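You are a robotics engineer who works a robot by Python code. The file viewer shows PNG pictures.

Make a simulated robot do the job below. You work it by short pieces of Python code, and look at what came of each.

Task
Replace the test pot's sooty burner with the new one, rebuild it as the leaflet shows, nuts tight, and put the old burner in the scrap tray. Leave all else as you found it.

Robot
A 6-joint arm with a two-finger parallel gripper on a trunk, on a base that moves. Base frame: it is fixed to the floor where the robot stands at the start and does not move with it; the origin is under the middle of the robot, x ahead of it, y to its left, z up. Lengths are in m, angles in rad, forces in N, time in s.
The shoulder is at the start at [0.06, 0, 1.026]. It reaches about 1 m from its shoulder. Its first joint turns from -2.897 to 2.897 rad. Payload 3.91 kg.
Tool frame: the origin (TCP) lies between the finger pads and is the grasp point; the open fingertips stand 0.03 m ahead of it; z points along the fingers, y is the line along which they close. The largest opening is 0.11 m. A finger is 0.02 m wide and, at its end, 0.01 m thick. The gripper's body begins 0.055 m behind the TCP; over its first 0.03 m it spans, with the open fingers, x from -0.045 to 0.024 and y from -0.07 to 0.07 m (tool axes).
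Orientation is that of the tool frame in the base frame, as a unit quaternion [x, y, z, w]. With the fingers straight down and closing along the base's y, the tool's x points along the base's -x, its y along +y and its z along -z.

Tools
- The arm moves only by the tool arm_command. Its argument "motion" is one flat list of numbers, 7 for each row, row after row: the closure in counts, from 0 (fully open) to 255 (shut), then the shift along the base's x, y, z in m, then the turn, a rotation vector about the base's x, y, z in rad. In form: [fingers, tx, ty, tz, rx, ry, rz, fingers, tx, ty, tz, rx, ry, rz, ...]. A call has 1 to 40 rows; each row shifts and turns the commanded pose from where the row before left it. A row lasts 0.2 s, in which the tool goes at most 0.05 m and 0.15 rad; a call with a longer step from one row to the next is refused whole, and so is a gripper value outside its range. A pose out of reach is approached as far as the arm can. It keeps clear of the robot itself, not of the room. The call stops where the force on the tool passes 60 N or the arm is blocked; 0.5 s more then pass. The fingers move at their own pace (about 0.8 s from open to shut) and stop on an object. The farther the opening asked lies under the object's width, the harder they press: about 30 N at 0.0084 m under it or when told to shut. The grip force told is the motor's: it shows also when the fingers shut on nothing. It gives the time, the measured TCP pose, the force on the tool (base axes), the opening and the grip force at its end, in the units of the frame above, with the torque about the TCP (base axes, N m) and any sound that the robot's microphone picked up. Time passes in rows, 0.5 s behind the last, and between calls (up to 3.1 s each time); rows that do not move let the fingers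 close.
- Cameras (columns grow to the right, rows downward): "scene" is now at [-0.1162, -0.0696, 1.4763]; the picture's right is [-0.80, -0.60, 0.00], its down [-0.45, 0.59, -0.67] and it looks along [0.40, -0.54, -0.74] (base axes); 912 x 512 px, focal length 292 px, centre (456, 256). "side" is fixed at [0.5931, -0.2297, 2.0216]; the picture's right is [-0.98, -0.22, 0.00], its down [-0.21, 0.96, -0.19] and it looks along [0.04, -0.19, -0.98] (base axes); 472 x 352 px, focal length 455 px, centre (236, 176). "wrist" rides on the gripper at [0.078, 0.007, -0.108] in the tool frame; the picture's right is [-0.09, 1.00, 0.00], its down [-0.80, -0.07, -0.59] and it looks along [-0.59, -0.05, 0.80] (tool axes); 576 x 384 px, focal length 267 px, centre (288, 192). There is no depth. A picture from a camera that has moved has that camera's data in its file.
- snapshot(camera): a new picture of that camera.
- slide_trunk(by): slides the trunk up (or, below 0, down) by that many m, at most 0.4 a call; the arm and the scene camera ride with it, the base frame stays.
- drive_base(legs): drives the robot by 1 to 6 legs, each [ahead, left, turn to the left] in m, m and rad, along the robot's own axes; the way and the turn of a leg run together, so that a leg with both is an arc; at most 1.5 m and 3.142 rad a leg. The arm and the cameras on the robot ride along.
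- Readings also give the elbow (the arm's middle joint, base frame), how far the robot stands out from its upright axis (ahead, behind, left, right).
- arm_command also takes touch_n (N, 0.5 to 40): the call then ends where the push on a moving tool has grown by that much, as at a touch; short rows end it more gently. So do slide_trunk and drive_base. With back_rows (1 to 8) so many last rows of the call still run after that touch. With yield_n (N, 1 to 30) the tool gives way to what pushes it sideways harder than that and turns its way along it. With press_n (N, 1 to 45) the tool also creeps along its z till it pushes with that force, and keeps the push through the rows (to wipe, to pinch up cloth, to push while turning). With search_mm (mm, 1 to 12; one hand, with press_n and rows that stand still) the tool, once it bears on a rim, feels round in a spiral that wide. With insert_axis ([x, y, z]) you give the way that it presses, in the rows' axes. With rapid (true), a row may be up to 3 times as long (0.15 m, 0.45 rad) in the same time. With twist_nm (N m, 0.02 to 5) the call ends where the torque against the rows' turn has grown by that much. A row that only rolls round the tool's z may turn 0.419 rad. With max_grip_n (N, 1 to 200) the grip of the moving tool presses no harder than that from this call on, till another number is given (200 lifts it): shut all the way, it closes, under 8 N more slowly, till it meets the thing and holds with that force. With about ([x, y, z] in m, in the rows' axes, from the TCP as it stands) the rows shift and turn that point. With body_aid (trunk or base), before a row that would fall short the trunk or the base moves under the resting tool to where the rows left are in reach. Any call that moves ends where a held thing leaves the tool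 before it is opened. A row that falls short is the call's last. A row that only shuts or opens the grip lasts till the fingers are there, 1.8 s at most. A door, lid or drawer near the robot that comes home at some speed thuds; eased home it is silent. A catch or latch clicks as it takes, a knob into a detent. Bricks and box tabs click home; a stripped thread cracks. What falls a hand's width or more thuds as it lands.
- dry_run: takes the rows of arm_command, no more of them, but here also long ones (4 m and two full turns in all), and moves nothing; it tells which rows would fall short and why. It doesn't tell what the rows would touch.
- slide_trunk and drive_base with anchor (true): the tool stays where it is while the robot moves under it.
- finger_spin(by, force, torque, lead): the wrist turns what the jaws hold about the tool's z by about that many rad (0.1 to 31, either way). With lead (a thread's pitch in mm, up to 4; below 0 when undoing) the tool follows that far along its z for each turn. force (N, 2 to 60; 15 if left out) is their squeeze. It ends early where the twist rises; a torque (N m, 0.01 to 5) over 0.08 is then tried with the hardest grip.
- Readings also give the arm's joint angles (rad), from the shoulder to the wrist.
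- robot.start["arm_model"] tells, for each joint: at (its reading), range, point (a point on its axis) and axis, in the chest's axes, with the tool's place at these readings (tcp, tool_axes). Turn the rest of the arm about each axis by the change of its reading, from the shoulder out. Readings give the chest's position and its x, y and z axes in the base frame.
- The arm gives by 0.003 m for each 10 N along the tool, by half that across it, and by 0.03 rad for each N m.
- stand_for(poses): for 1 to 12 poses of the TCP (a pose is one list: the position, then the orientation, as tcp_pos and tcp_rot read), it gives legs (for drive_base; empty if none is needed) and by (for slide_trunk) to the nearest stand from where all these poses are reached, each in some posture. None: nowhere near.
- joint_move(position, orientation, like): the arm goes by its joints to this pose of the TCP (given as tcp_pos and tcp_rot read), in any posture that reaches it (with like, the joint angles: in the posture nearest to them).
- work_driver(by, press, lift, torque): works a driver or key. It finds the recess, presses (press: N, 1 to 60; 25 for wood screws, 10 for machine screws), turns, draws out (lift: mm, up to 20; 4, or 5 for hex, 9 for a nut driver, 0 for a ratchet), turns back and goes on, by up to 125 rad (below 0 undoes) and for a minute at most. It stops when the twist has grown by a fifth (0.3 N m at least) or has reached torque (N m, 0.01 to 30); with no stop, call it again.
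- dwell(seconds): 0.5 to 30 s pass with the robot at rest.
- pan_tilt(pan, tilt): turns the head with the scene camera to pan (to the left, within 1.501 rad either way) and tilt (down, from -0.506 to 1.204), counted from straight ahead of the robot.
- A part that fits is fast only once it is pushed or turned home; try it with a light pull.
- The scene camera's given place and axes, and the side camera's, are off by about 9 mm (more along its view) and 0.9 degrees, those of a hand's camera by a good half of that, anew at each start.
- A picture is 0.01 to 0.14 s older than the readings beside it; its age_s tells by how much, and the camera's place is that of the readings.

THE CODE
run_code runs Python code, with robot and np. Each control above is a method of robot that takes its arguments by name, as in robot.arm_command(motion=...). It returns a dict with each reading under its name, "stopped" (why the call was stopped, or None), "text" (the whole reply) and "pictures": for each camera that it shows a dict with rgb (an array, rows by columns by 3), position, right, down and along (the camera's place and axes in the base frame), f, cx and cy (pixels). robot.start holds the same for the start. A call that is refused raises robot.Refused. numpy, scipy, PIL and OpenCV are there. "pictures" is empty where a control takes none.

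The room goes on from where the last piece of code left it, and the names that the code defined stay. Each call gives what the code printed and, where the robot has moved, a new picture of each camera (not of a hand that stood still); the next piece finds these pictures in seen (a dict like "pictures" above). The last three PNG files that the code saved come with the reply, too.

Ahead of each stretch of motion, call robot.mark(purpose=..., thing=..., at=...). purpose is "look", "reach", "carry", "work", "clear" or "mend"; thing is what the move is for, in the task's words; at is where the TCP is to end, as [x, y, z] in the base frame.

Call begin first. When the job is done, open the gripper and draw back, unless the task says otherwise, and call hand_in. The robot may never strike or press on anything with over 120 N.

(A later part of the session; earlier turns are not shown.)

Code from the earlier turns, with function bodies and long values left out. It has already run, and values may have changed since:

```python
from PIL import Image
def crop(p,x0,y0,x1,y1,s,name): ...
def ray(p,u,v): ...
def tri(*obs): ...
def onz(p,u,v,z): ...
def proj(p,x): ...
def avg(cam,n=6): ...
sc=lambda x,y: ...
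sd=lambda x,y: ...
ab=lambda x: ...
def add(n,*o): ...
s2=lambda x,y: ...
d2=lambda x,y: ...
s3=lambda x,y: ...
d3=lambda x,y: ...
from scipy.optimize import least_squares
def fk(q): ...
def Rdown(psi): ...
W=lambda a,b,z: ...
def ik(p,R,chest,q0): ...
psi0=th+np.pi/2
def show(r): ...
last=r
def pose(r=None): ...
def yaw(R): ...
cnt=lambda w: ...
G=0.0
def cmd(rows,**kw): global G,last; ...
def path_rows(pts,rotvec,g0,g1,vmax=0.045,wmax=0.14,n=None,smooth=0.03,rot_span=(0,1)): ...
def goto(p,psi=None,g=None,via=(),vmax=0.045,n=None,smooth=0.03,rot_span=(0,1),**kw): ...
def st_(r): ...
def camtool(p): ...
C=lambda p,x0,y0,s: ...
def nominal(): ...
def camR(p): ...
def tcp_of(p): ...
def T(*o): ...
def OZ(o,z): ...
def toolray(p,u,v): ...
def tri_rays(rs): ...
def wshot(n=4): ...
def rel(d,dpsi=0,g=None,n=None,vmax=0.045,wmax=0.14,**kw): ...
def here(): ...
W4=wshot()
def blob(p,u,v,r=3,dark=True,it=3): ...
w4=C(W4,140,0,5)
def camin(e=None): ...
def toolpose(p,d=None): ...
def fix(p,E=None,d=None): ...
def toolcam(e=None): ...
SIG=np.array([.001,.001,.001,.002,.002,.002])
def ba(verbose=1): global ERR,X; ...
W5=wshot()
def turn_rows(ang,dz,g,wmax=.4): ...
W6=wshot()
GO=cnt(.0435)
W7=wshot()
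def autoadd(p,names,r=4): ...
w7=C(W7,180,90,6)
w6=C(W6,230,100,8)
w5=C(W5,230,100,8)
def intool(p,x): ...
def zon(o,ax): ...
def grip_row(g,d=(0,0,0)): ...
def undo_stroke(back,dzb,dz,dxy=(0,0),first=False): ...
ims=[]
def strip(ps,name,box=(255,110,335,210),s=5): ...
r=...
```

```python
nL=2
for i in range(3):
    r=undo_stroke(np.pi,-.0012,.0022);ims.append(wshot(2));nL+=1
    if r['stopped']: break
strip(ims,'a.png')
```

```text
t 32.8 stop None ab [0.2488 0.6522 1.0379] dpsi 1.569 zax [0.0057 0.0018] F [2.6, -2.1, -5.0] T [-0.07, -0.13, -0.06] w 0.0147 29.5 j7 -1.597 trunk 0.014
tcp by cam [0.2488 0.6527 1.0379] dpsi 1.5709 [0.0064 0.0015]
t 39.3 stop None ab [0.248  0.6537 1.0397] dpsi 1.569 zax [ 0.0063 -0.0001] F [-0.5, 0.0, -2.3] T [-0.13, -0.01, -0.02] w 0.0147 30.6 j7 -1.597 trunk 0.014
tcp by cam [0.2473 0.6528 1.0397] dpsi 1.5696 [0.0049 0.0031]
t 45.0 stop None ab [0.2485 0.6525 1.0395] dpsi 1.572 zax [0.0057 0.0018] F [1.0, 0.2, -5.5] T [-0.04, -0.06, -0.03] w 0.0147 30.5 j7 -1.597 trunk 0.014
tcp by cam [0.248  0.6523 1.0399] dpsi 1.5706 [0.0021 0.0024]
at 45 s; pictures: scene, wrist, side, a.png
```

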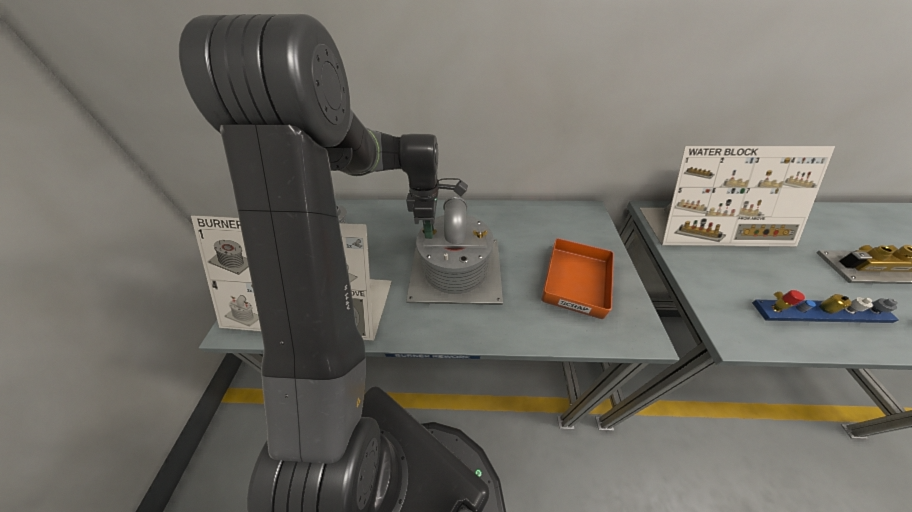

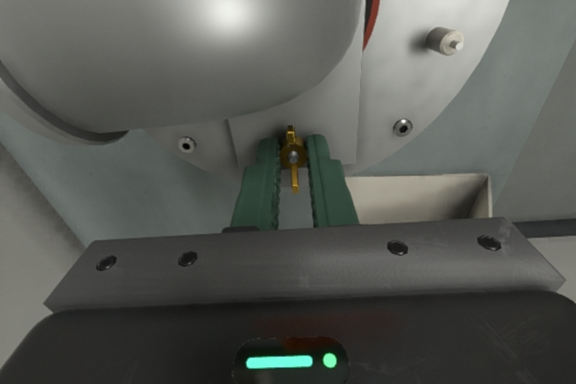

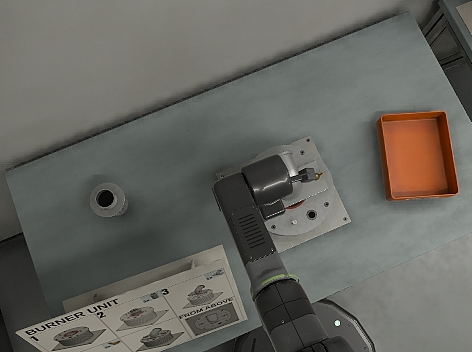

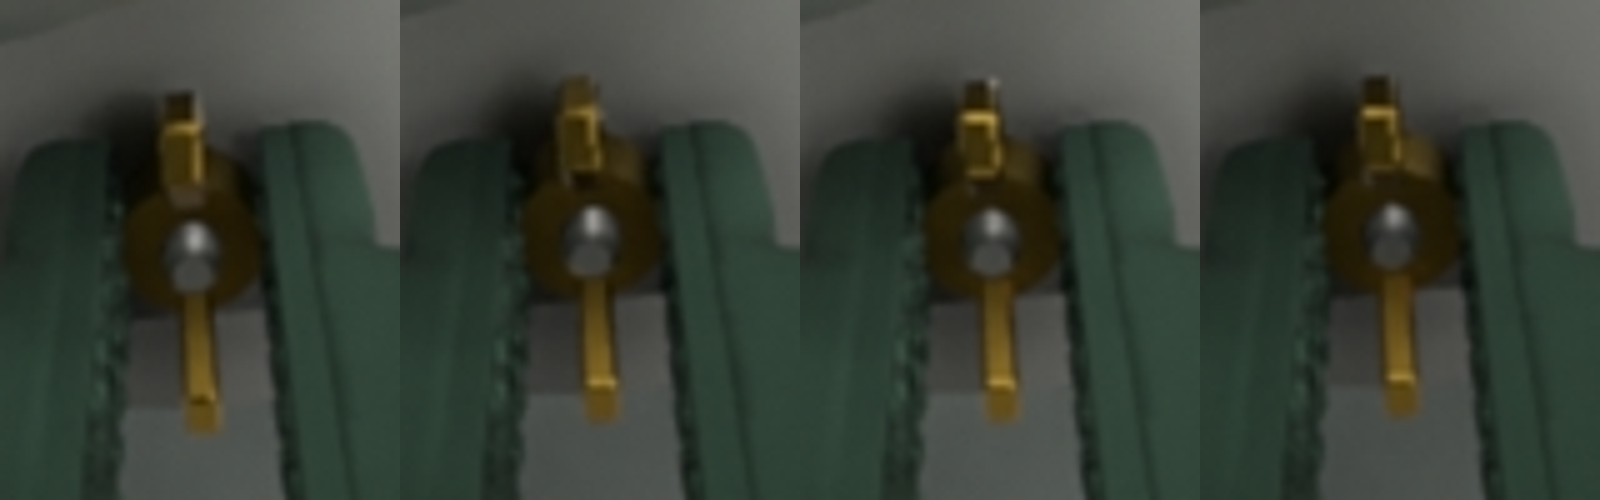

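```python
def undo_stroke(dzb,dz):
    rows=[grip_row(GO)]+turn_rows(-np.pi,dzb,GO)+[grip_row(255)]+turn_rows(np.pi,dz,255)
    r=cmd(rows);p,R=pose(r);print(r['time'],r['stopped'],ab(p),r['ft_force'],r['wrist_torque'][2],r['grip_width']);return r
def wq(n=2):
    import io,contextlib
    with contextlib.redirect_stdout(io.StringIO()): return wshot(n)
ims=[]
for i in range(4):
    r=undo_stroke(-.0028 if i==0 else -.0016,.0021);ims.append(wq());nL+=1
    if r['stopped'] or r['ft_force'][2]>-1.5: break
print(nL);strip(ims,'a.png')
```

```text
50.8 None [0.2486 0.6539 1.041 ] [0.4, 1.3, -3.5] -0.02 0.0147
56.5 None [0.2477 0.6535 1.0403] [2.4, -1.5, -2.5] -0.06 0.0147
63.0 None [0.2495 0.6521 1.0412] [1.4, 1.7, -2.4] -0.05 0.0147
68.4 None [0.2484 0.6536 1.0432] [0.9, 0.4, -0.5] -0.02 0.0147
9
at 68 s; pictures: scene, wrist, side, a.png
```

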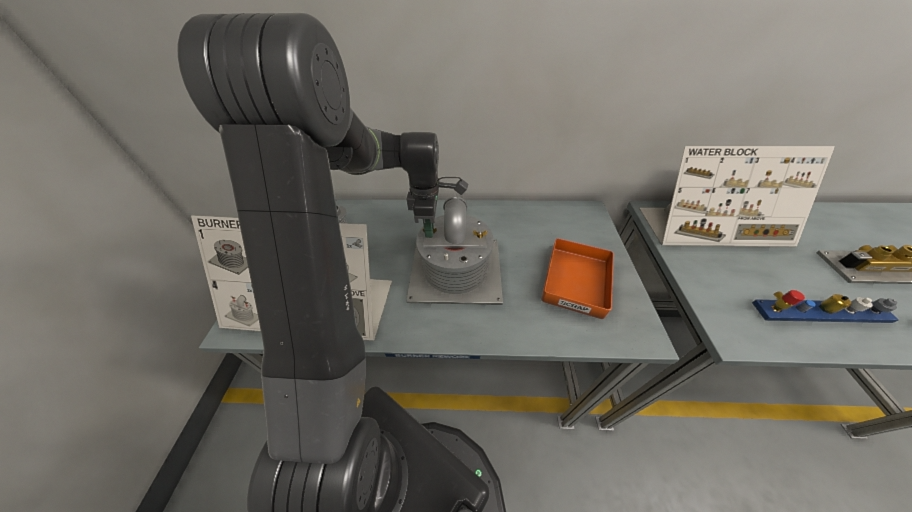

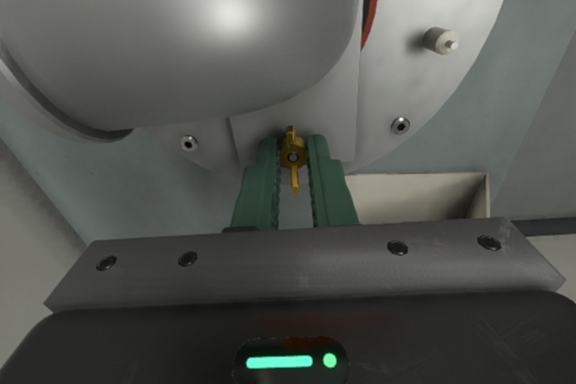

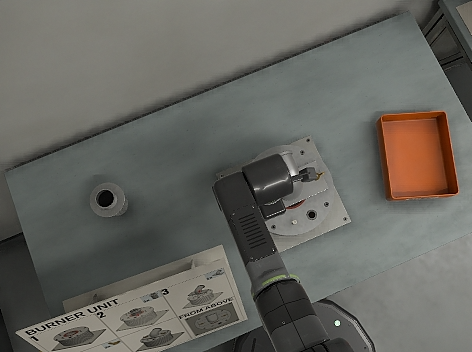

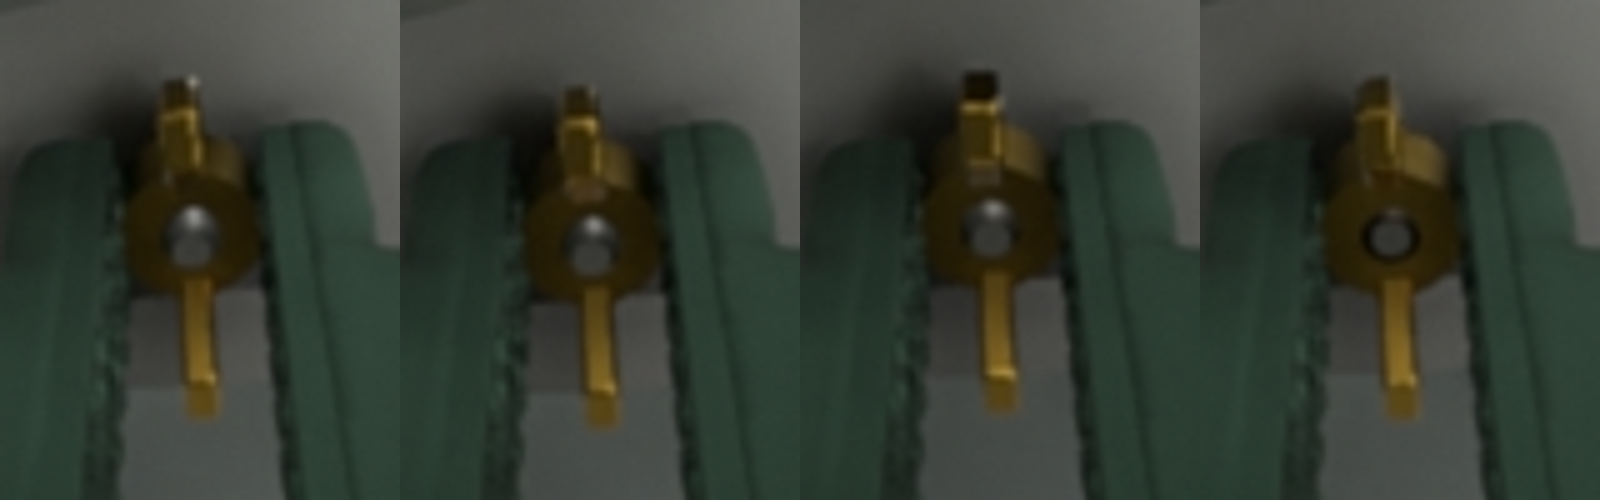

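```python
WL_on=wshot(6)
robot.mark(purpose='carry',thing='left wing nut',at=list(map(float,W(.03,.455,.895))))
r=cmd([[255,0,0,.001,0,0,0]]*3+[[255,0,0,.002,0,0,0]]*6,touch_n=5);st_(r)
WL_off=wshot(6);strip([WL_on,WL_off],'a.png',s=8)
```

```text
tcp by cam [0.2487 0.6519 1.0454] dpsi 1.5682 [0.0026 0.0074]
t 70.6 stop None ab [0.2476 0.6523 1.0589] dpsi 1.574 zax [0.0039 0.0075] F [-0.2, 0.7, -0.8] T [-0.01, 0.0, 0.02] w 0.0147 30.0 j7 -1.604 trunk 0.014
tcp by cam [0.2467 0.6545 1.0587] dpsi 1.5733 [0.0038 0.0048]
at 71 s; pictures: scene, wrist, side, a.png
```

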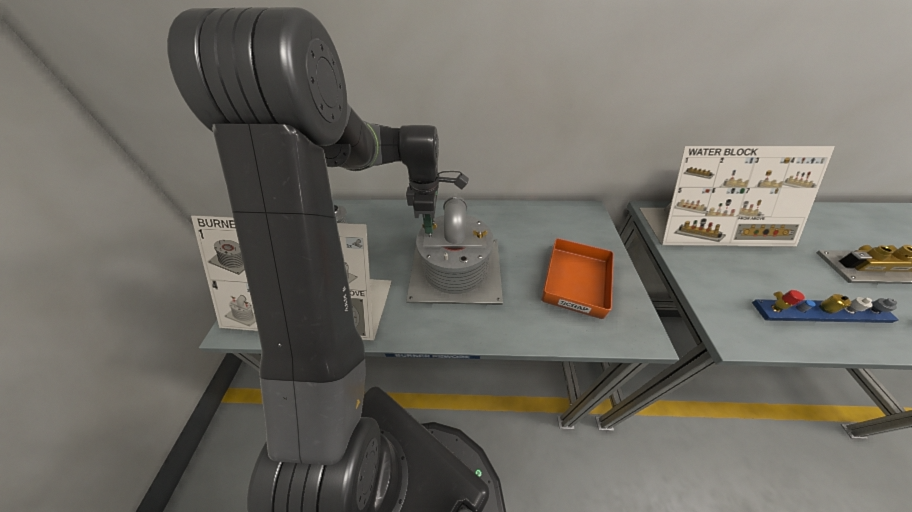

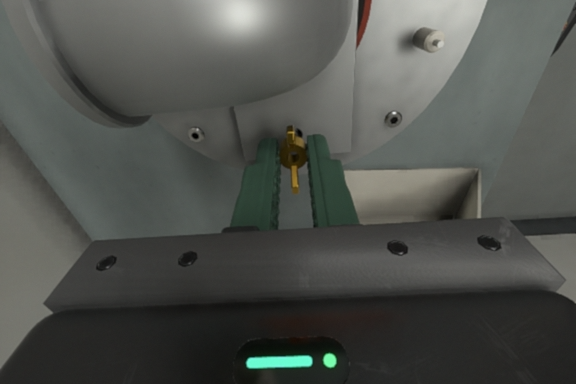

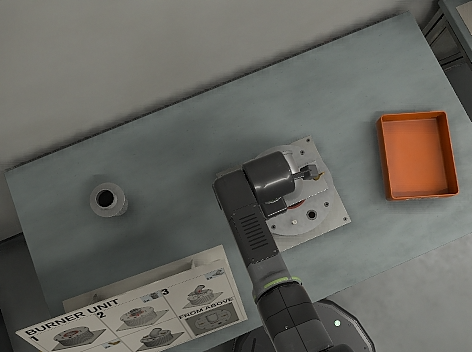

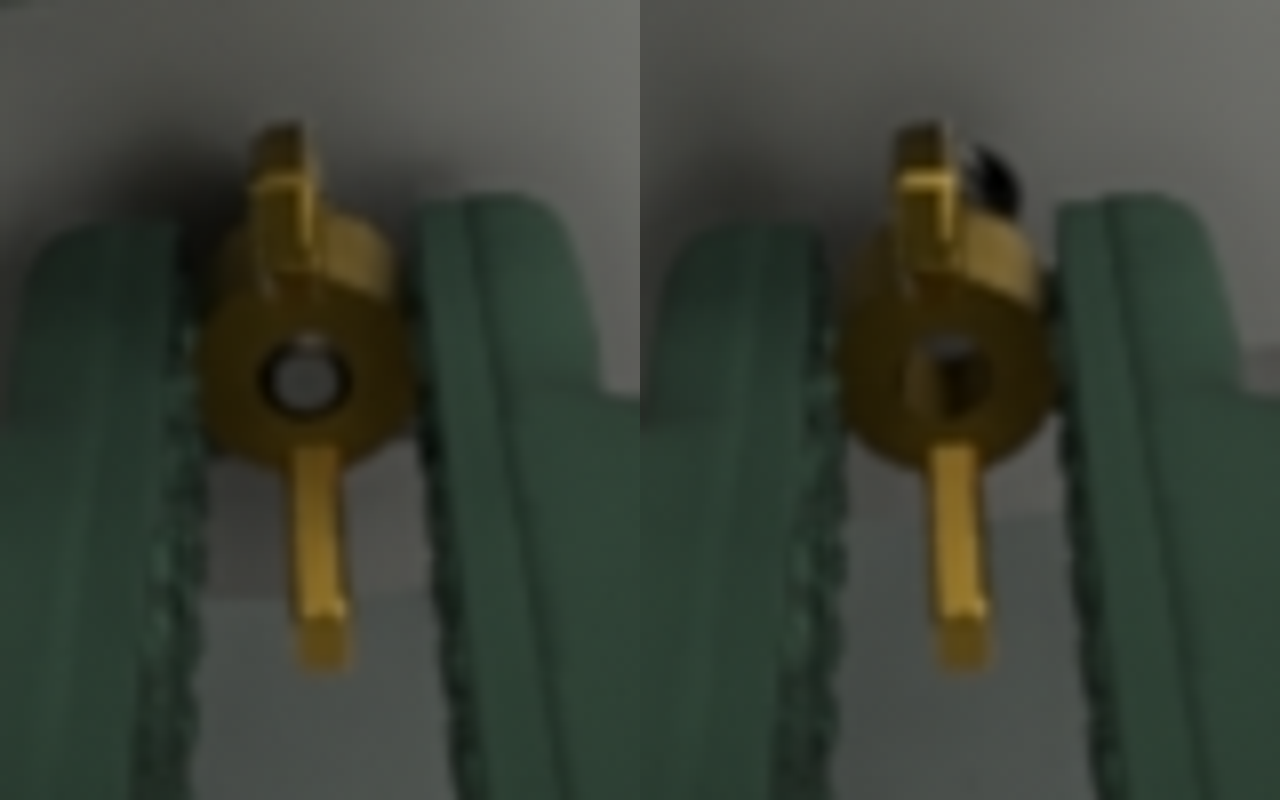

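```python
NL=np.array([.045,.46]);NR=np.array([-.015,.46])
robot.mark(purpose='carry',thing='left wing nut',at=list(map(float,W(*NL,.898))))
goto(W(*NL,.910),psi0+np.pi/2,via=[W(.2475,.645,1.08),W(.24,.55,1.08),W(.12,.46,1.04),W(*NL,.96)],smooth=.03)
r=cmd([[255,0,0,-.0015,0,0,0]]*13,touch_n=2.5);st_(r)
WLp=wshot()
```

```text
t 74.1 stop None ab [0.0445 0.4595 0.9113] dpsi 1.574 zax [ 0.0006 -0.0019] F [-0.3, -0.1, 0.6] T [-0.01, 0.03, -0.01] w 0.0147 30.0 j7 -2.115 trunk 0.014
t 77.5 stop stopped in row 13: the force on the tool changed by as much as was asked; the commanded pose now lies on the row's line, as far along as the tool got ab [0.044  0.4605 0.8929] dpsi 1.574 zax [ 0.0006 -0.0019] F [0.6, -0.9, 0.8] T [-0.02, -0.02, -0.04] w 0.0147 30.1 j7 -2.115 trunk 0.014
tcp by cam [0.0442 0.4612 0.893 ] dpsi 1.5716 [-0.     -0.0015]
at 77 s; pictures: scene, wrist, side
```

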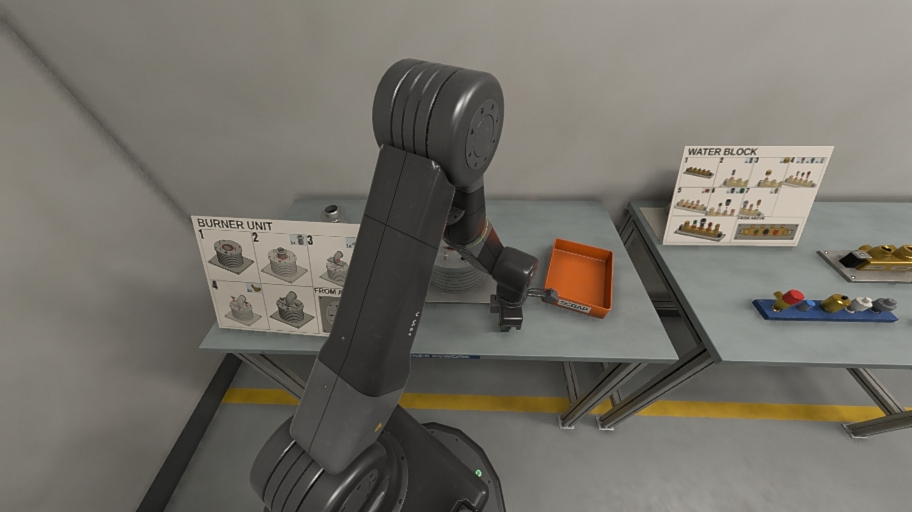

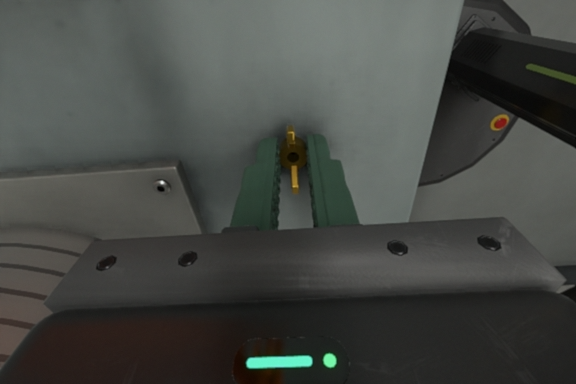

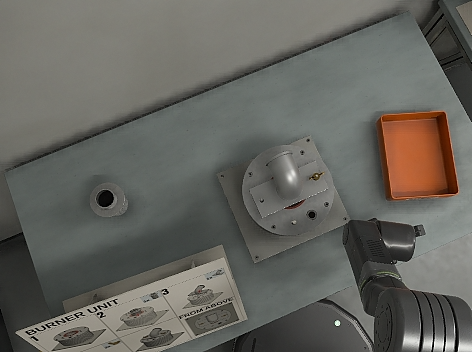

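```python
def dpsi_now():
    q=last['joint angles'];R=pose()[1];d=(yaw(R)-psi0+np.pi)%(2*np.pi)-np.pi
    est=-q[-1]-(q[0]-0.96);return d+2*np.pi*round((est-d)/(2*np.pi))
def cur():
    p=robot.snapshot(camera='wrist')['pictures']['wrist'];t,R=toolpose(p);return (t+pose()[0])/2
def go(tgt,dpsi=None,g=None,via=(),vmax=.045,smooth=.03,rot_span=(0,1),tilt=(0,0),n=None,**kw):
    p0=cur();rv=np.array([*tilt,0 if dpsi is None else dpsi-dpsi_now()])
    rows=path_rows([p0,*[W(*v) for v in via],W(*tgt)],rv,G,G if g is None else g,vmax=vmax,smooth=smooth,rot_span=rot_span,wmax=.148,n=n)
    r=cmd(rows,**kw);st_(r);return r
GN=cnt(.028)
robot.mark(purpose='clear',thing='left wing nut',at=list(map(float,W(*NL,.93))))
r=cmd([grip_row(GN),[GN,0,0,.008,0,0,0],[GN,0,0,.016,0,0,0],[GN,0,0,.012,0,0,0]]);st_(r)
WLq=wshot()
robot.mark(purpose='reach',thing='right wing nut',at=list(map(float,W(.1121,.6523,1.036))))
go((.1121,.6523,1.068),-np.pi/2,via=[(.045,.46,1.03),(.08,.55,1.10),(.1121,.645,1.10)],rot_span=(.05,.9))
W8=wshot();crop(W8,150,0,430,230,5,'a.png');crop(WLq,150,0,430,230,3,'b.png')
```

```text
t 79.0 stop None ab [0.0444 0.4612 0.9287] dpsi 1.566 zax [ 0.0025 -0.0013] F [0.7, -0.5, 0.3] T [-0.01, 0.02, -0.01] w 0.0278 0.0 j7 -2.108 trunk 0.014
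tcp by cam [0.0432 0.4599 0.9287] dpsi 1.5637 [ 0.0002 -0.0038]
t 85.2 stop None ab [0.1127 0.6522 1.0667] dpsi -1.568 zax [0.0001 0.0063] F [-0.8, 0.4, -0.1] T [-0.01, 0.01, -0.03] w 0.0278 0.1 j7 1.302 trunk 0.014
tcp by cam [0.1147 0.6519 1.0669] dpsi -1.5671 [0.0021 0.0065]
at 85 s; pictures: scene, wrist, side, a.png, b.png
```

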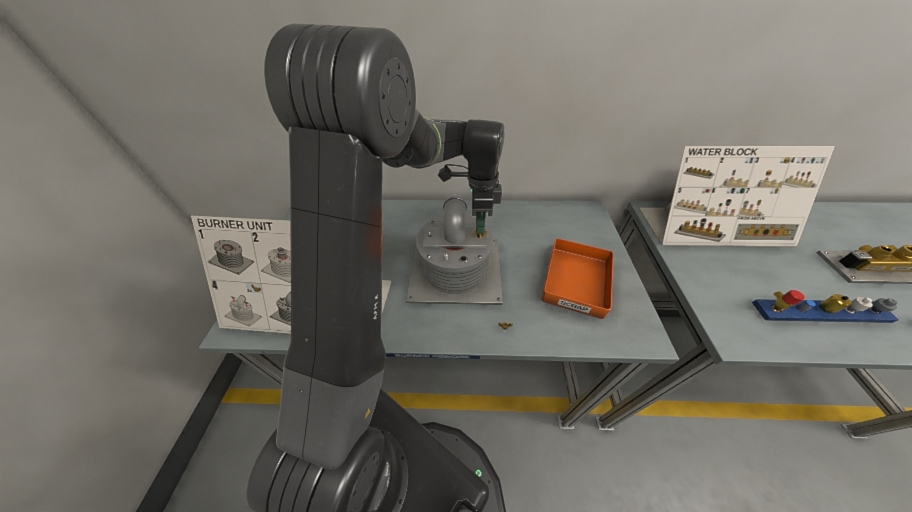

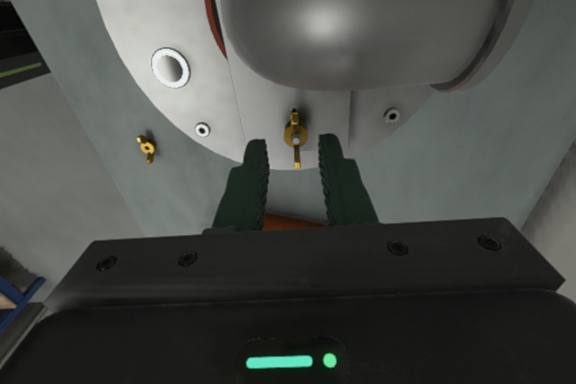

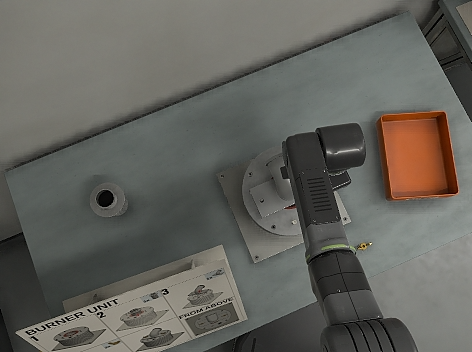

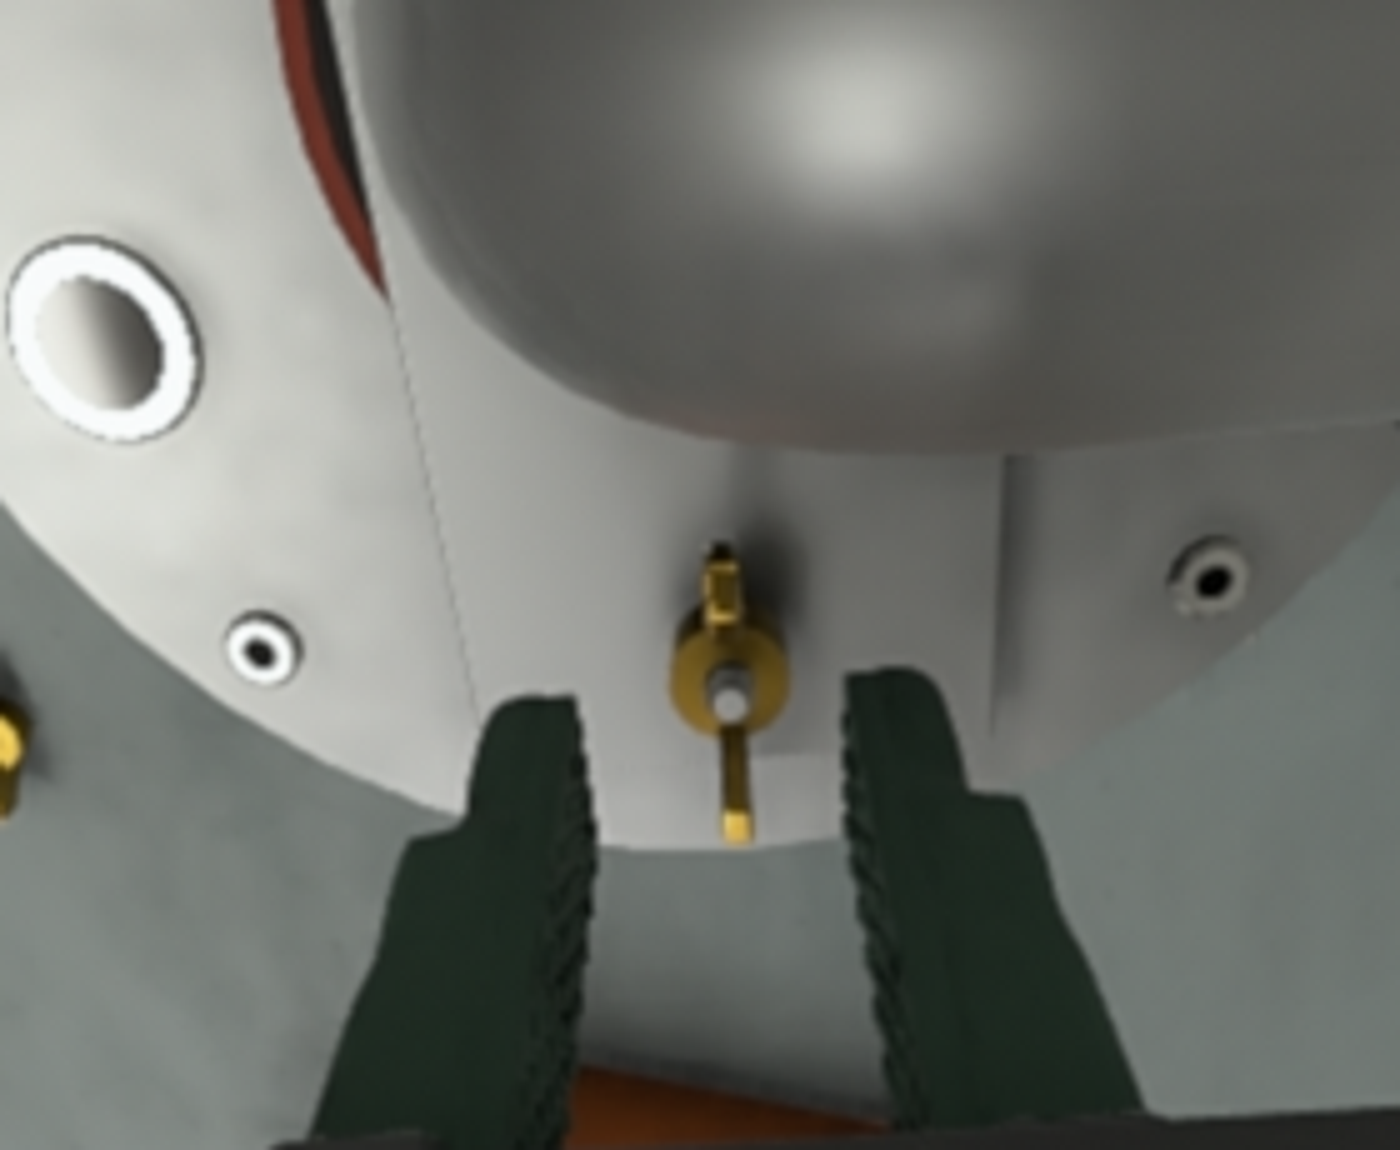

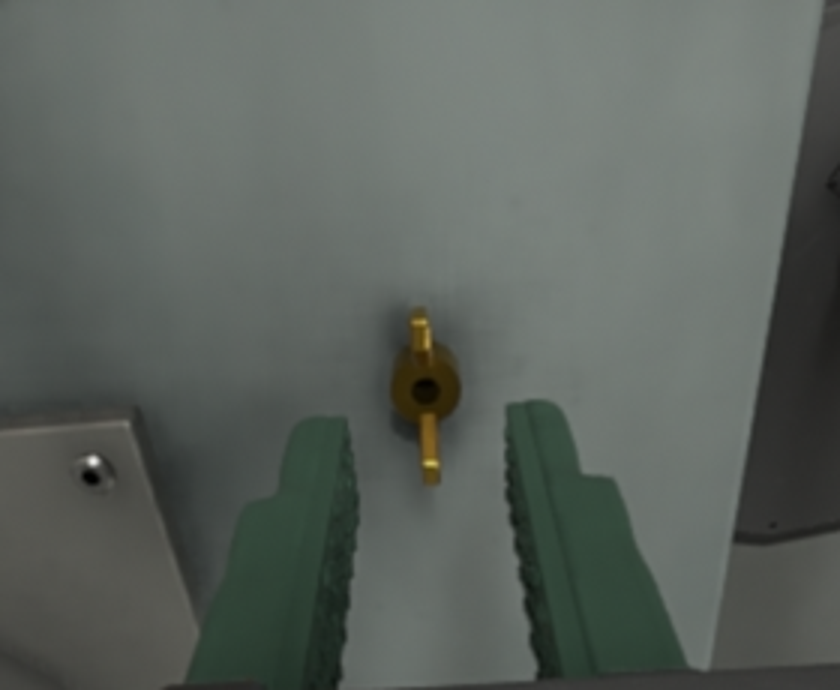

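```python
def pnp(p,o={},auto=(),r=4,quiet=False):
    o=dict(o)
    for n in auto:
        uv=proj(fix(p),X[n]);o[n]=blob(p,*uv,r=r,dark=True)
    def res(d):
        q=fix(p,None,d);return np.r_[d/SIG,np.concatenate([(proj(q,X[n])-v[1:])/.3 for n,v in o.items()])]
    s=least_squares(res,np.zeros(6),x_scale=.001);p['d']=s.x;t,R=toolpose(p)
    if not quiet: print('pnp',ab(t),'dpsi %.4f'%((yaw(R)-psi0+np.pi)%(2*np.pi)-np.pi),R[:2,2],'d',s.x,'res px',(s.fun[6:]*.3).round(1))
    return ab(t)
w8=C(W8,150,0,5)
h=pnp(W8,dict(nutR=w8(729,703),tFR=w8(260,653),tBR=w8(1213,580),sight=w8(100,343)))
print(OZ(w8(729,703),1.0195),OZ(w8(730,682),1.0135))
SL=np.array([.2477,.6524]);SR=np.array([.1121,.6530])
```

```text
pnp [0.1132 0.6509 1.0686] dpsi -1.5619 [0.0036 0.0065] d [-0.0019 -0.0001  0.0012 -0.0004 -0.0007  0.0054] res px [-0.6 -0.6  1.1 -0.4  0.5  0.2 -0.9  0.8]
[0.1117 0.6526 1.0195] [0.1118 0.6529 1.0135]
at 85 s; pictures: none, as the robot has not moved
```

```python
SR=np.array([.1119,.6527])
def mv(d,dpsi=0,g=None,tilt=(0,0),vmax=.02,n=None,**kw):
    rows=path_rows([np.zeros(3),W(*d)+1e-9],np.array([*tilt,dpsi]),G,G if g is None else g,vmax=vmax,n=n)
    r=cmd(rows,**kw);st_(r);return r
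mv(np.r_[SR,1.0368]-h,tilt=(-.003,.002),vmax=.012,touch_n=6)
W9=wshot();strip([W4,W9],'a.png',s=8)
h=pnp(W9,auto=['tFR','tBR'],r=4.5)
```

```text
t 86.9 stop None ab [0.1109 0.6542 1.0366] dpsi -1.568 zax [0.0001 0.0063] F [0.1, 0.5, -0.3] T [0.03, -0.01, -0.01] w 0.0278 0.2 j7 1.299 trunk 0.014
tcp by cam [0.1114 0.6531 1.0369] dpsi -1.5668 [-0.0014  0.0105]
pnp [0.1108 0.6538 1.0366] dpsi -1.5662 [-0.0008  0.0111] d [-0.0002 -0.001  -0.0008  0.0001  0.0002  0.0008] res px [ 0.1  0.1 -0.  -0.1]
at 87 s; pictures: scene, wrist, side, a.png
```

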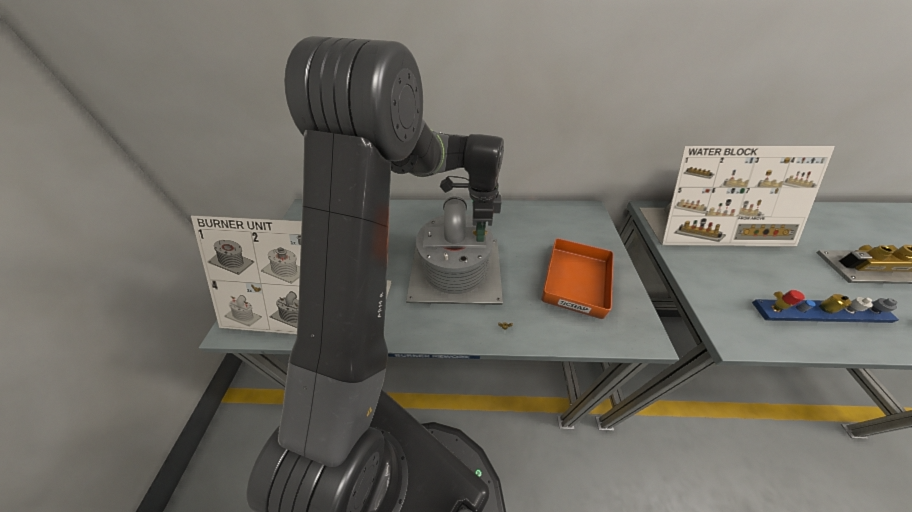

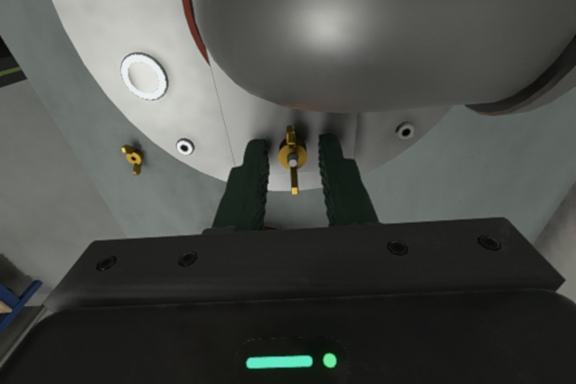

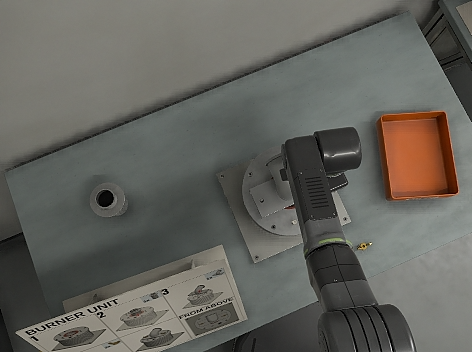

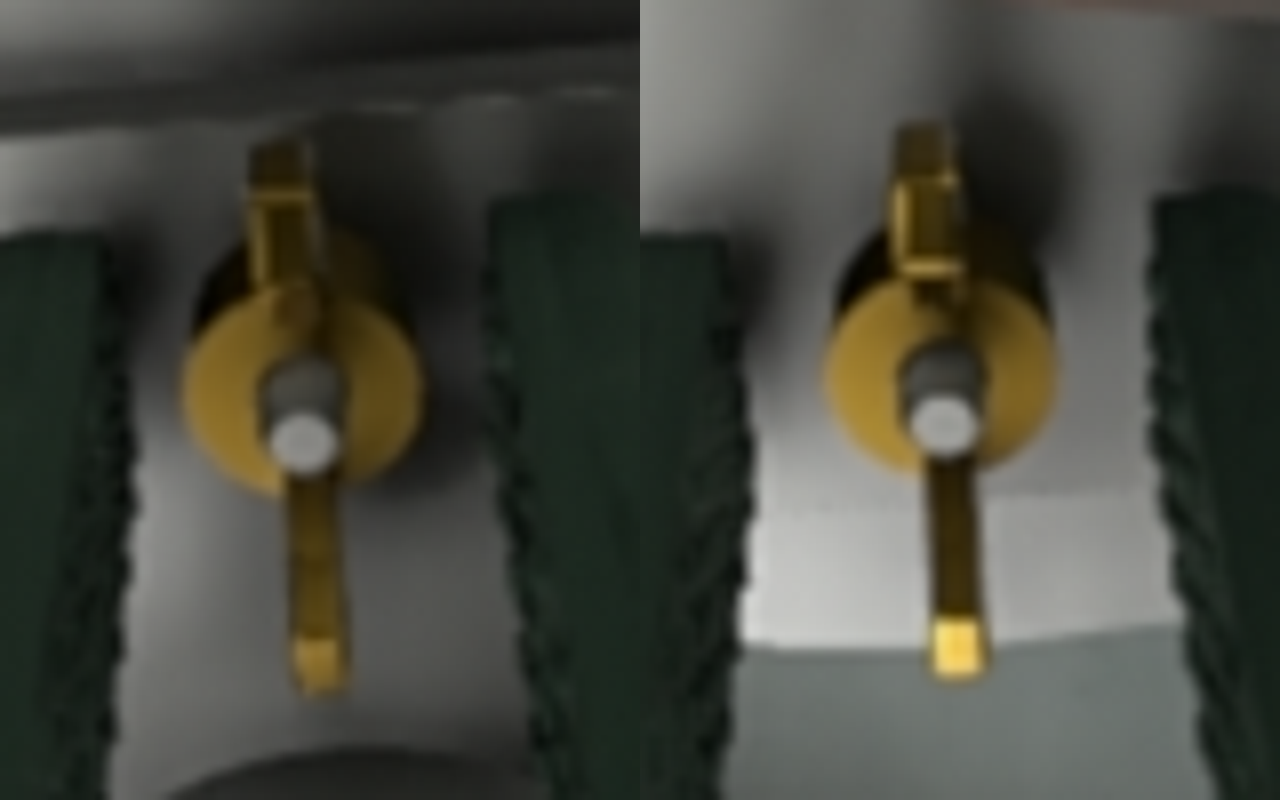

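```python
robot.mark(purpose='work',thing='right wing nut',at=list(map(float,W(*SR,1.042))))
r=cmd([np.r_[255,W(.0007,-.0005,-.0005),-.004,0,0],grip_row(255)]);st_(r)
for a in (.03,.05,.1):
    r=cmd([[255,0,0,0,0,0,a]]);st_(r)
r=cmd(turn_rows(np.pi-.18,.0005,255,.3),twist_nm=0.6);st_(r);nR=1
ims=[wq()];pnp(ims[0],auto=['tFR','tBR'],r=4.5);strip([W6]+ims,'a.png')
```

```text
t 87.3 stop None ab [0.1117 0.6531 1.0356] dpsi -1.566 zax [-0.0051 -0.0037] F [-0.9, 0.5, 0.3] T [-0.01, 0.0, 0.02] w 0.0151 29.6 j7 1.304 trunk 0.014
t 87.8 stop None ab [0.1117 0.6531 1.0356] dpsi -1.541 zax [-0.0038 -0.0013] F [-0.2, -0.7, 1.3] T [0.02, 0.03, -0.03] w 0.015 29.7 j7 1.279 trunk 0.014
t 88.3 stop None ab [0.1117 0.6531 1.0356] dpsi -1.490 zax [-0.005  -0.0039] F [-0.3, -2.4, 1.5] T [0.01, 0.03, -0.02] w 0.015 30.0 j7 1.229 trunk 0.014
t 88.8 stop None ab [0.1116 0.6532 1.0356] dpsi -1.387 zax [-0.004 -0.006] F [-0.8, -1.4, 2.4] T [-0.02, -0.01, -0.03] w 0.015 29.8 j7 1.126 trunk 0.014
t 91.3 stop None ab [0.1131 0.6533 1.0357] dpsi 1.574 zax [0.0013 0.0025] F [-0.2, -2.2, -1.0] T [-0.03, -0.01, -0.05] w 0.015 29.8 j7 -1.838 trunk 0.014
pnp [0.1126 0.6535 1.0363] dpsi 1.5722 [-0.0015  0.0004] d [ 0.001   0.0002 -0.0008 -0.0003 -0.0004  0.0007] res px [-0.1 -0.1  0.1  0.1]
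at 91 s; pictures: scene, wrist, side, a.png
```

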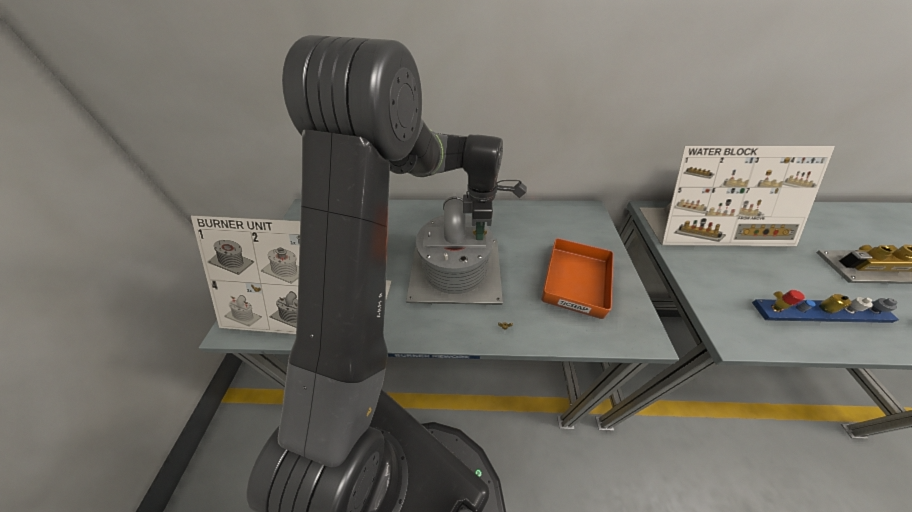

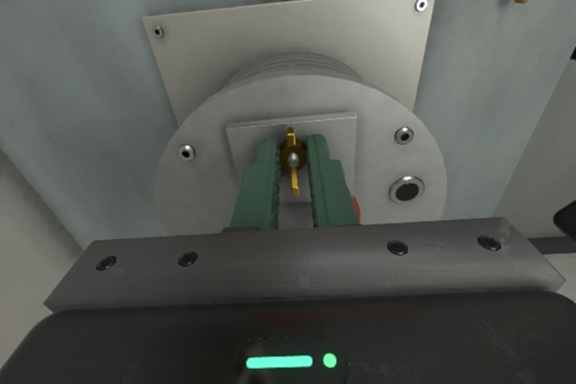

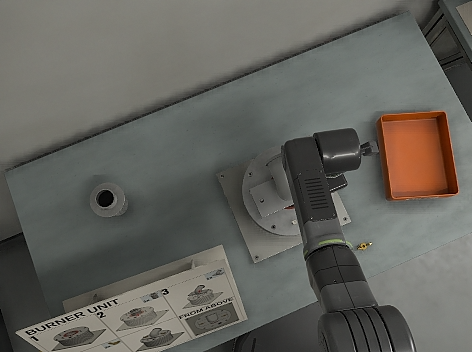

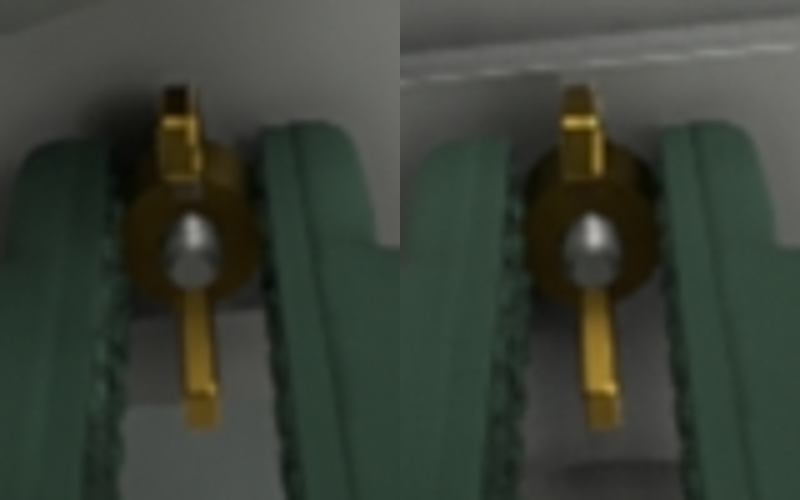

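```python
ims=[]
while nR<10:
    pull=nR>=6
    r=undo_stroke(-.0017 if nR>=7 else 0,.0022 if pull else .0005);ims.append(wq());nR+=1
    if r['stopped'] or r['grip_width']>.016 or (pull and r['ft_force'][2]>-1.5): break
print(nR);strip(ims,'a.png',box=(270,115,320,205),s=4)
```

```text
97.0 None [0.1125 0.6533 1.0361] [-1.8, -5.0, 1.7] -0.04 0.015
103.5 None [0.1111 0.6539 1.0377] [-0.9, -1.8, -0.2] 0.0 0.015
109.2 None [0.1107 0.653  1.0381] [-2.5, -3.3, 1.6] -0.06 0.015
115.9 None [0.1126 0.6526 1.0382] [2.6, -1.2, 2.5] -0.01 0.015
121.7 None [0.1116 0.653  1.0394] [-1.0, -0.2, 0.4] -0.05 0.015
127.6 None [0.1112 0.653  1.0398] [-0.8, -3.5, -5.1] -0.04 0.015
134.3 None [0.1108 0.6531 1.0422] [-3.2, -2.6, -0.5] -0.04 0.015
8
at 134 s; pictures: scene, wrist, side, a.png
```

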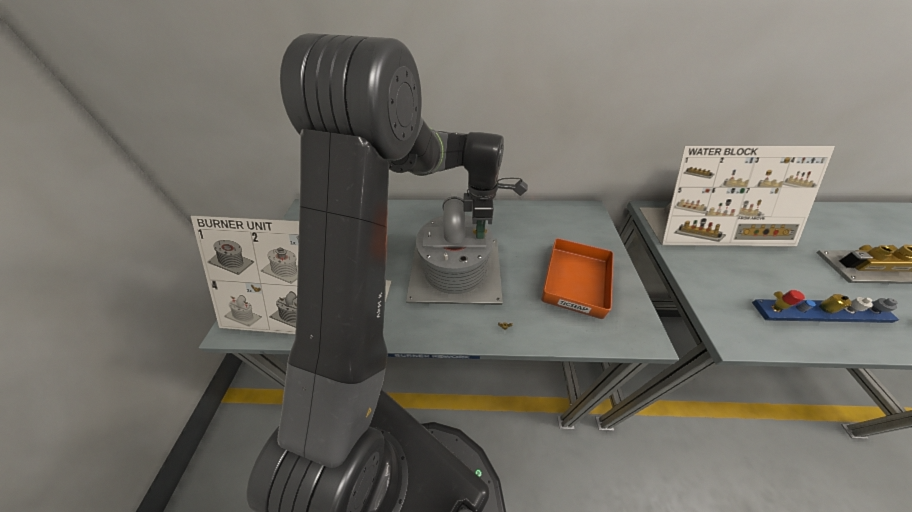

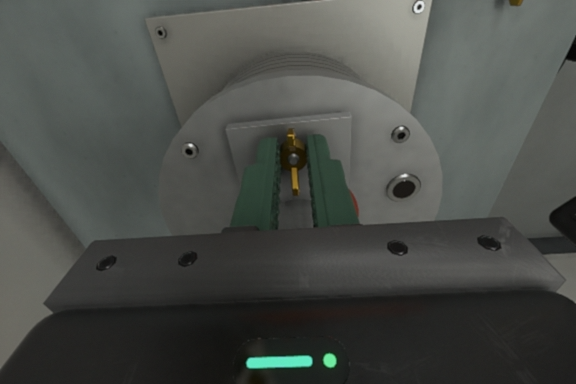

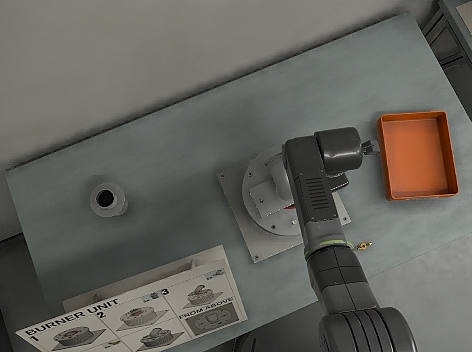

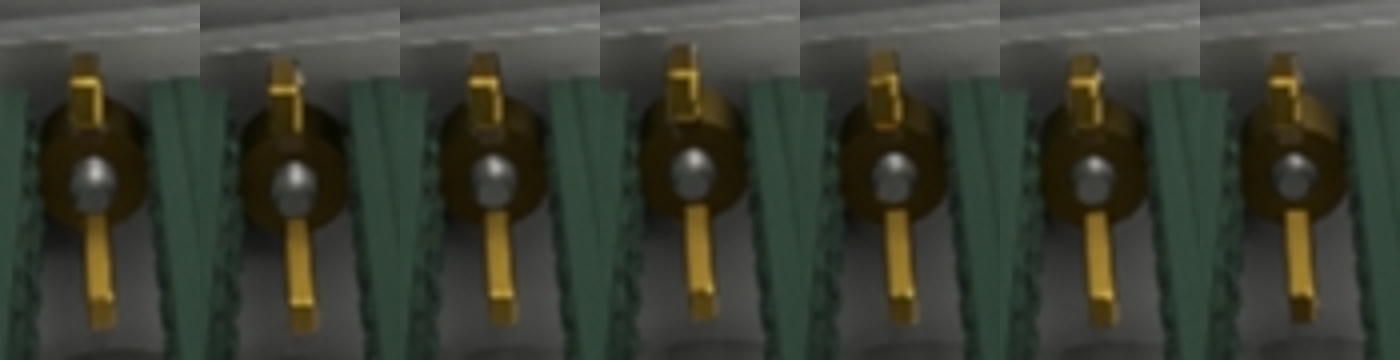

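```python
r=cmd(turn_rows(1.0,.0015,255,.3));st_(r)
ims.append(wq());strip(ims[-3:],'a.png')
```

```text
t 135.6 stop None ab [0.1122 0.6531 1.0447] dpsi 2.580 zax [-0.0014 -0.0014] F [-1.1, -5.1, -1.3] T [-0.1, 0.03, 0.0] w 0.015 29.9 j7 -2.841 trunk 0.014
at 136 s; pictures: scene, wrist, side, a.png
```

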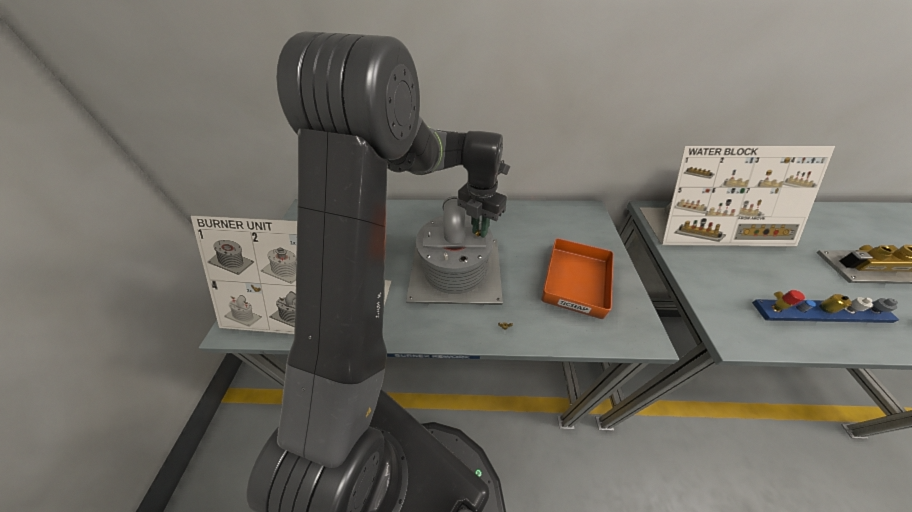

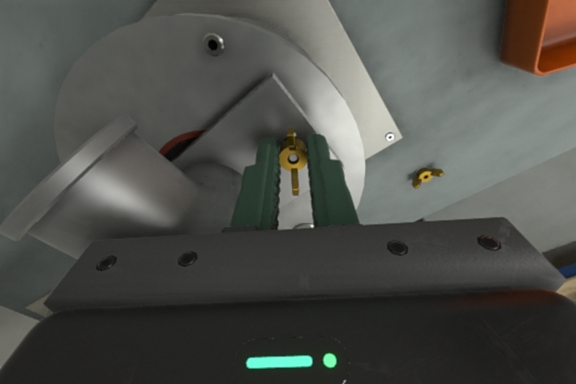

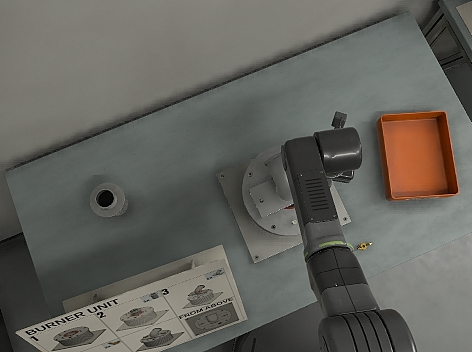

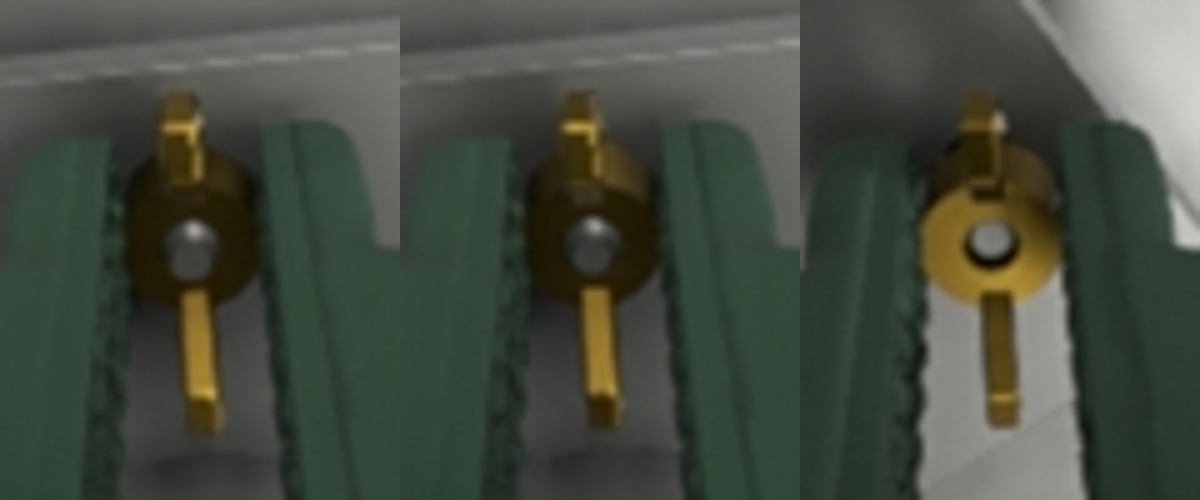

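```python
WR_on=ims[-1]
robot.mark(purpose='carry',thing='right wing nut',at=list(map(float,W(*NR,.892))))
r=cmd([[255,0,-.0005,.001,0,0,0]]+[[255,0,0,.003,0,0,0]]*5,touch_n=6);st_(r)
if not r['stopped']:
    WR_off=wshot()
    go((*NR,.900),np.pi/2,via=[(.110,.648,1.075),(.04,.55,1.06),(*NR,.96)],rot_span=(0,.7))
    r=cmd([[255,0,0,-.0015,0,0,0]]*9,touch_n=2.5);st_(r)
    WRp=wshot();strip([WR_off,WRp,WLp],'a.png')
```

```text
t 137.2 stop None ab [0.1122 0.6527 1.0603] dpsi 2.574 zax [-0.0015  0.0042] F [-0.4, -0.3, -1.0] T [-0.01, 0.01, 0.0] w 0.015 30.6 j7 -2.836 trunk 0.014
tcp by cam [0.1127 0.6535 1.0605] dpsi 2.5740 [-0.0027  0.0036]
t 140.5 stop None ab [-0.0142  0.4619  0.9003] dpsi 1.569 zax [0.0032 0.0031] F [0.0, 0.4, 0.6] T [-0.01, 0.03, -0.01] w 0.015 30.0 j7 -2.222 trunk 0.014
t 142.3 stop stopped in row 7: the force on the tool changed by as much as was asked; the commanded pose now lies on the row's line, as far along as the tool got ab [-0.0163  0.4599  0.892 ] dpsi 1.569 zax [0.0032 0.0031] F [-0.5, 1.0, -0.6] T [0.03, 0.01, 0.0] w 0.015 29.6 j7 -2.225 trunk 0.014
tcp by cam [-0.0157  0.4609  0.8922] dpsi 1.5692 [0.0021 0.0026]
at 142 s; pictures: scene, wrist, side, a.png
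```

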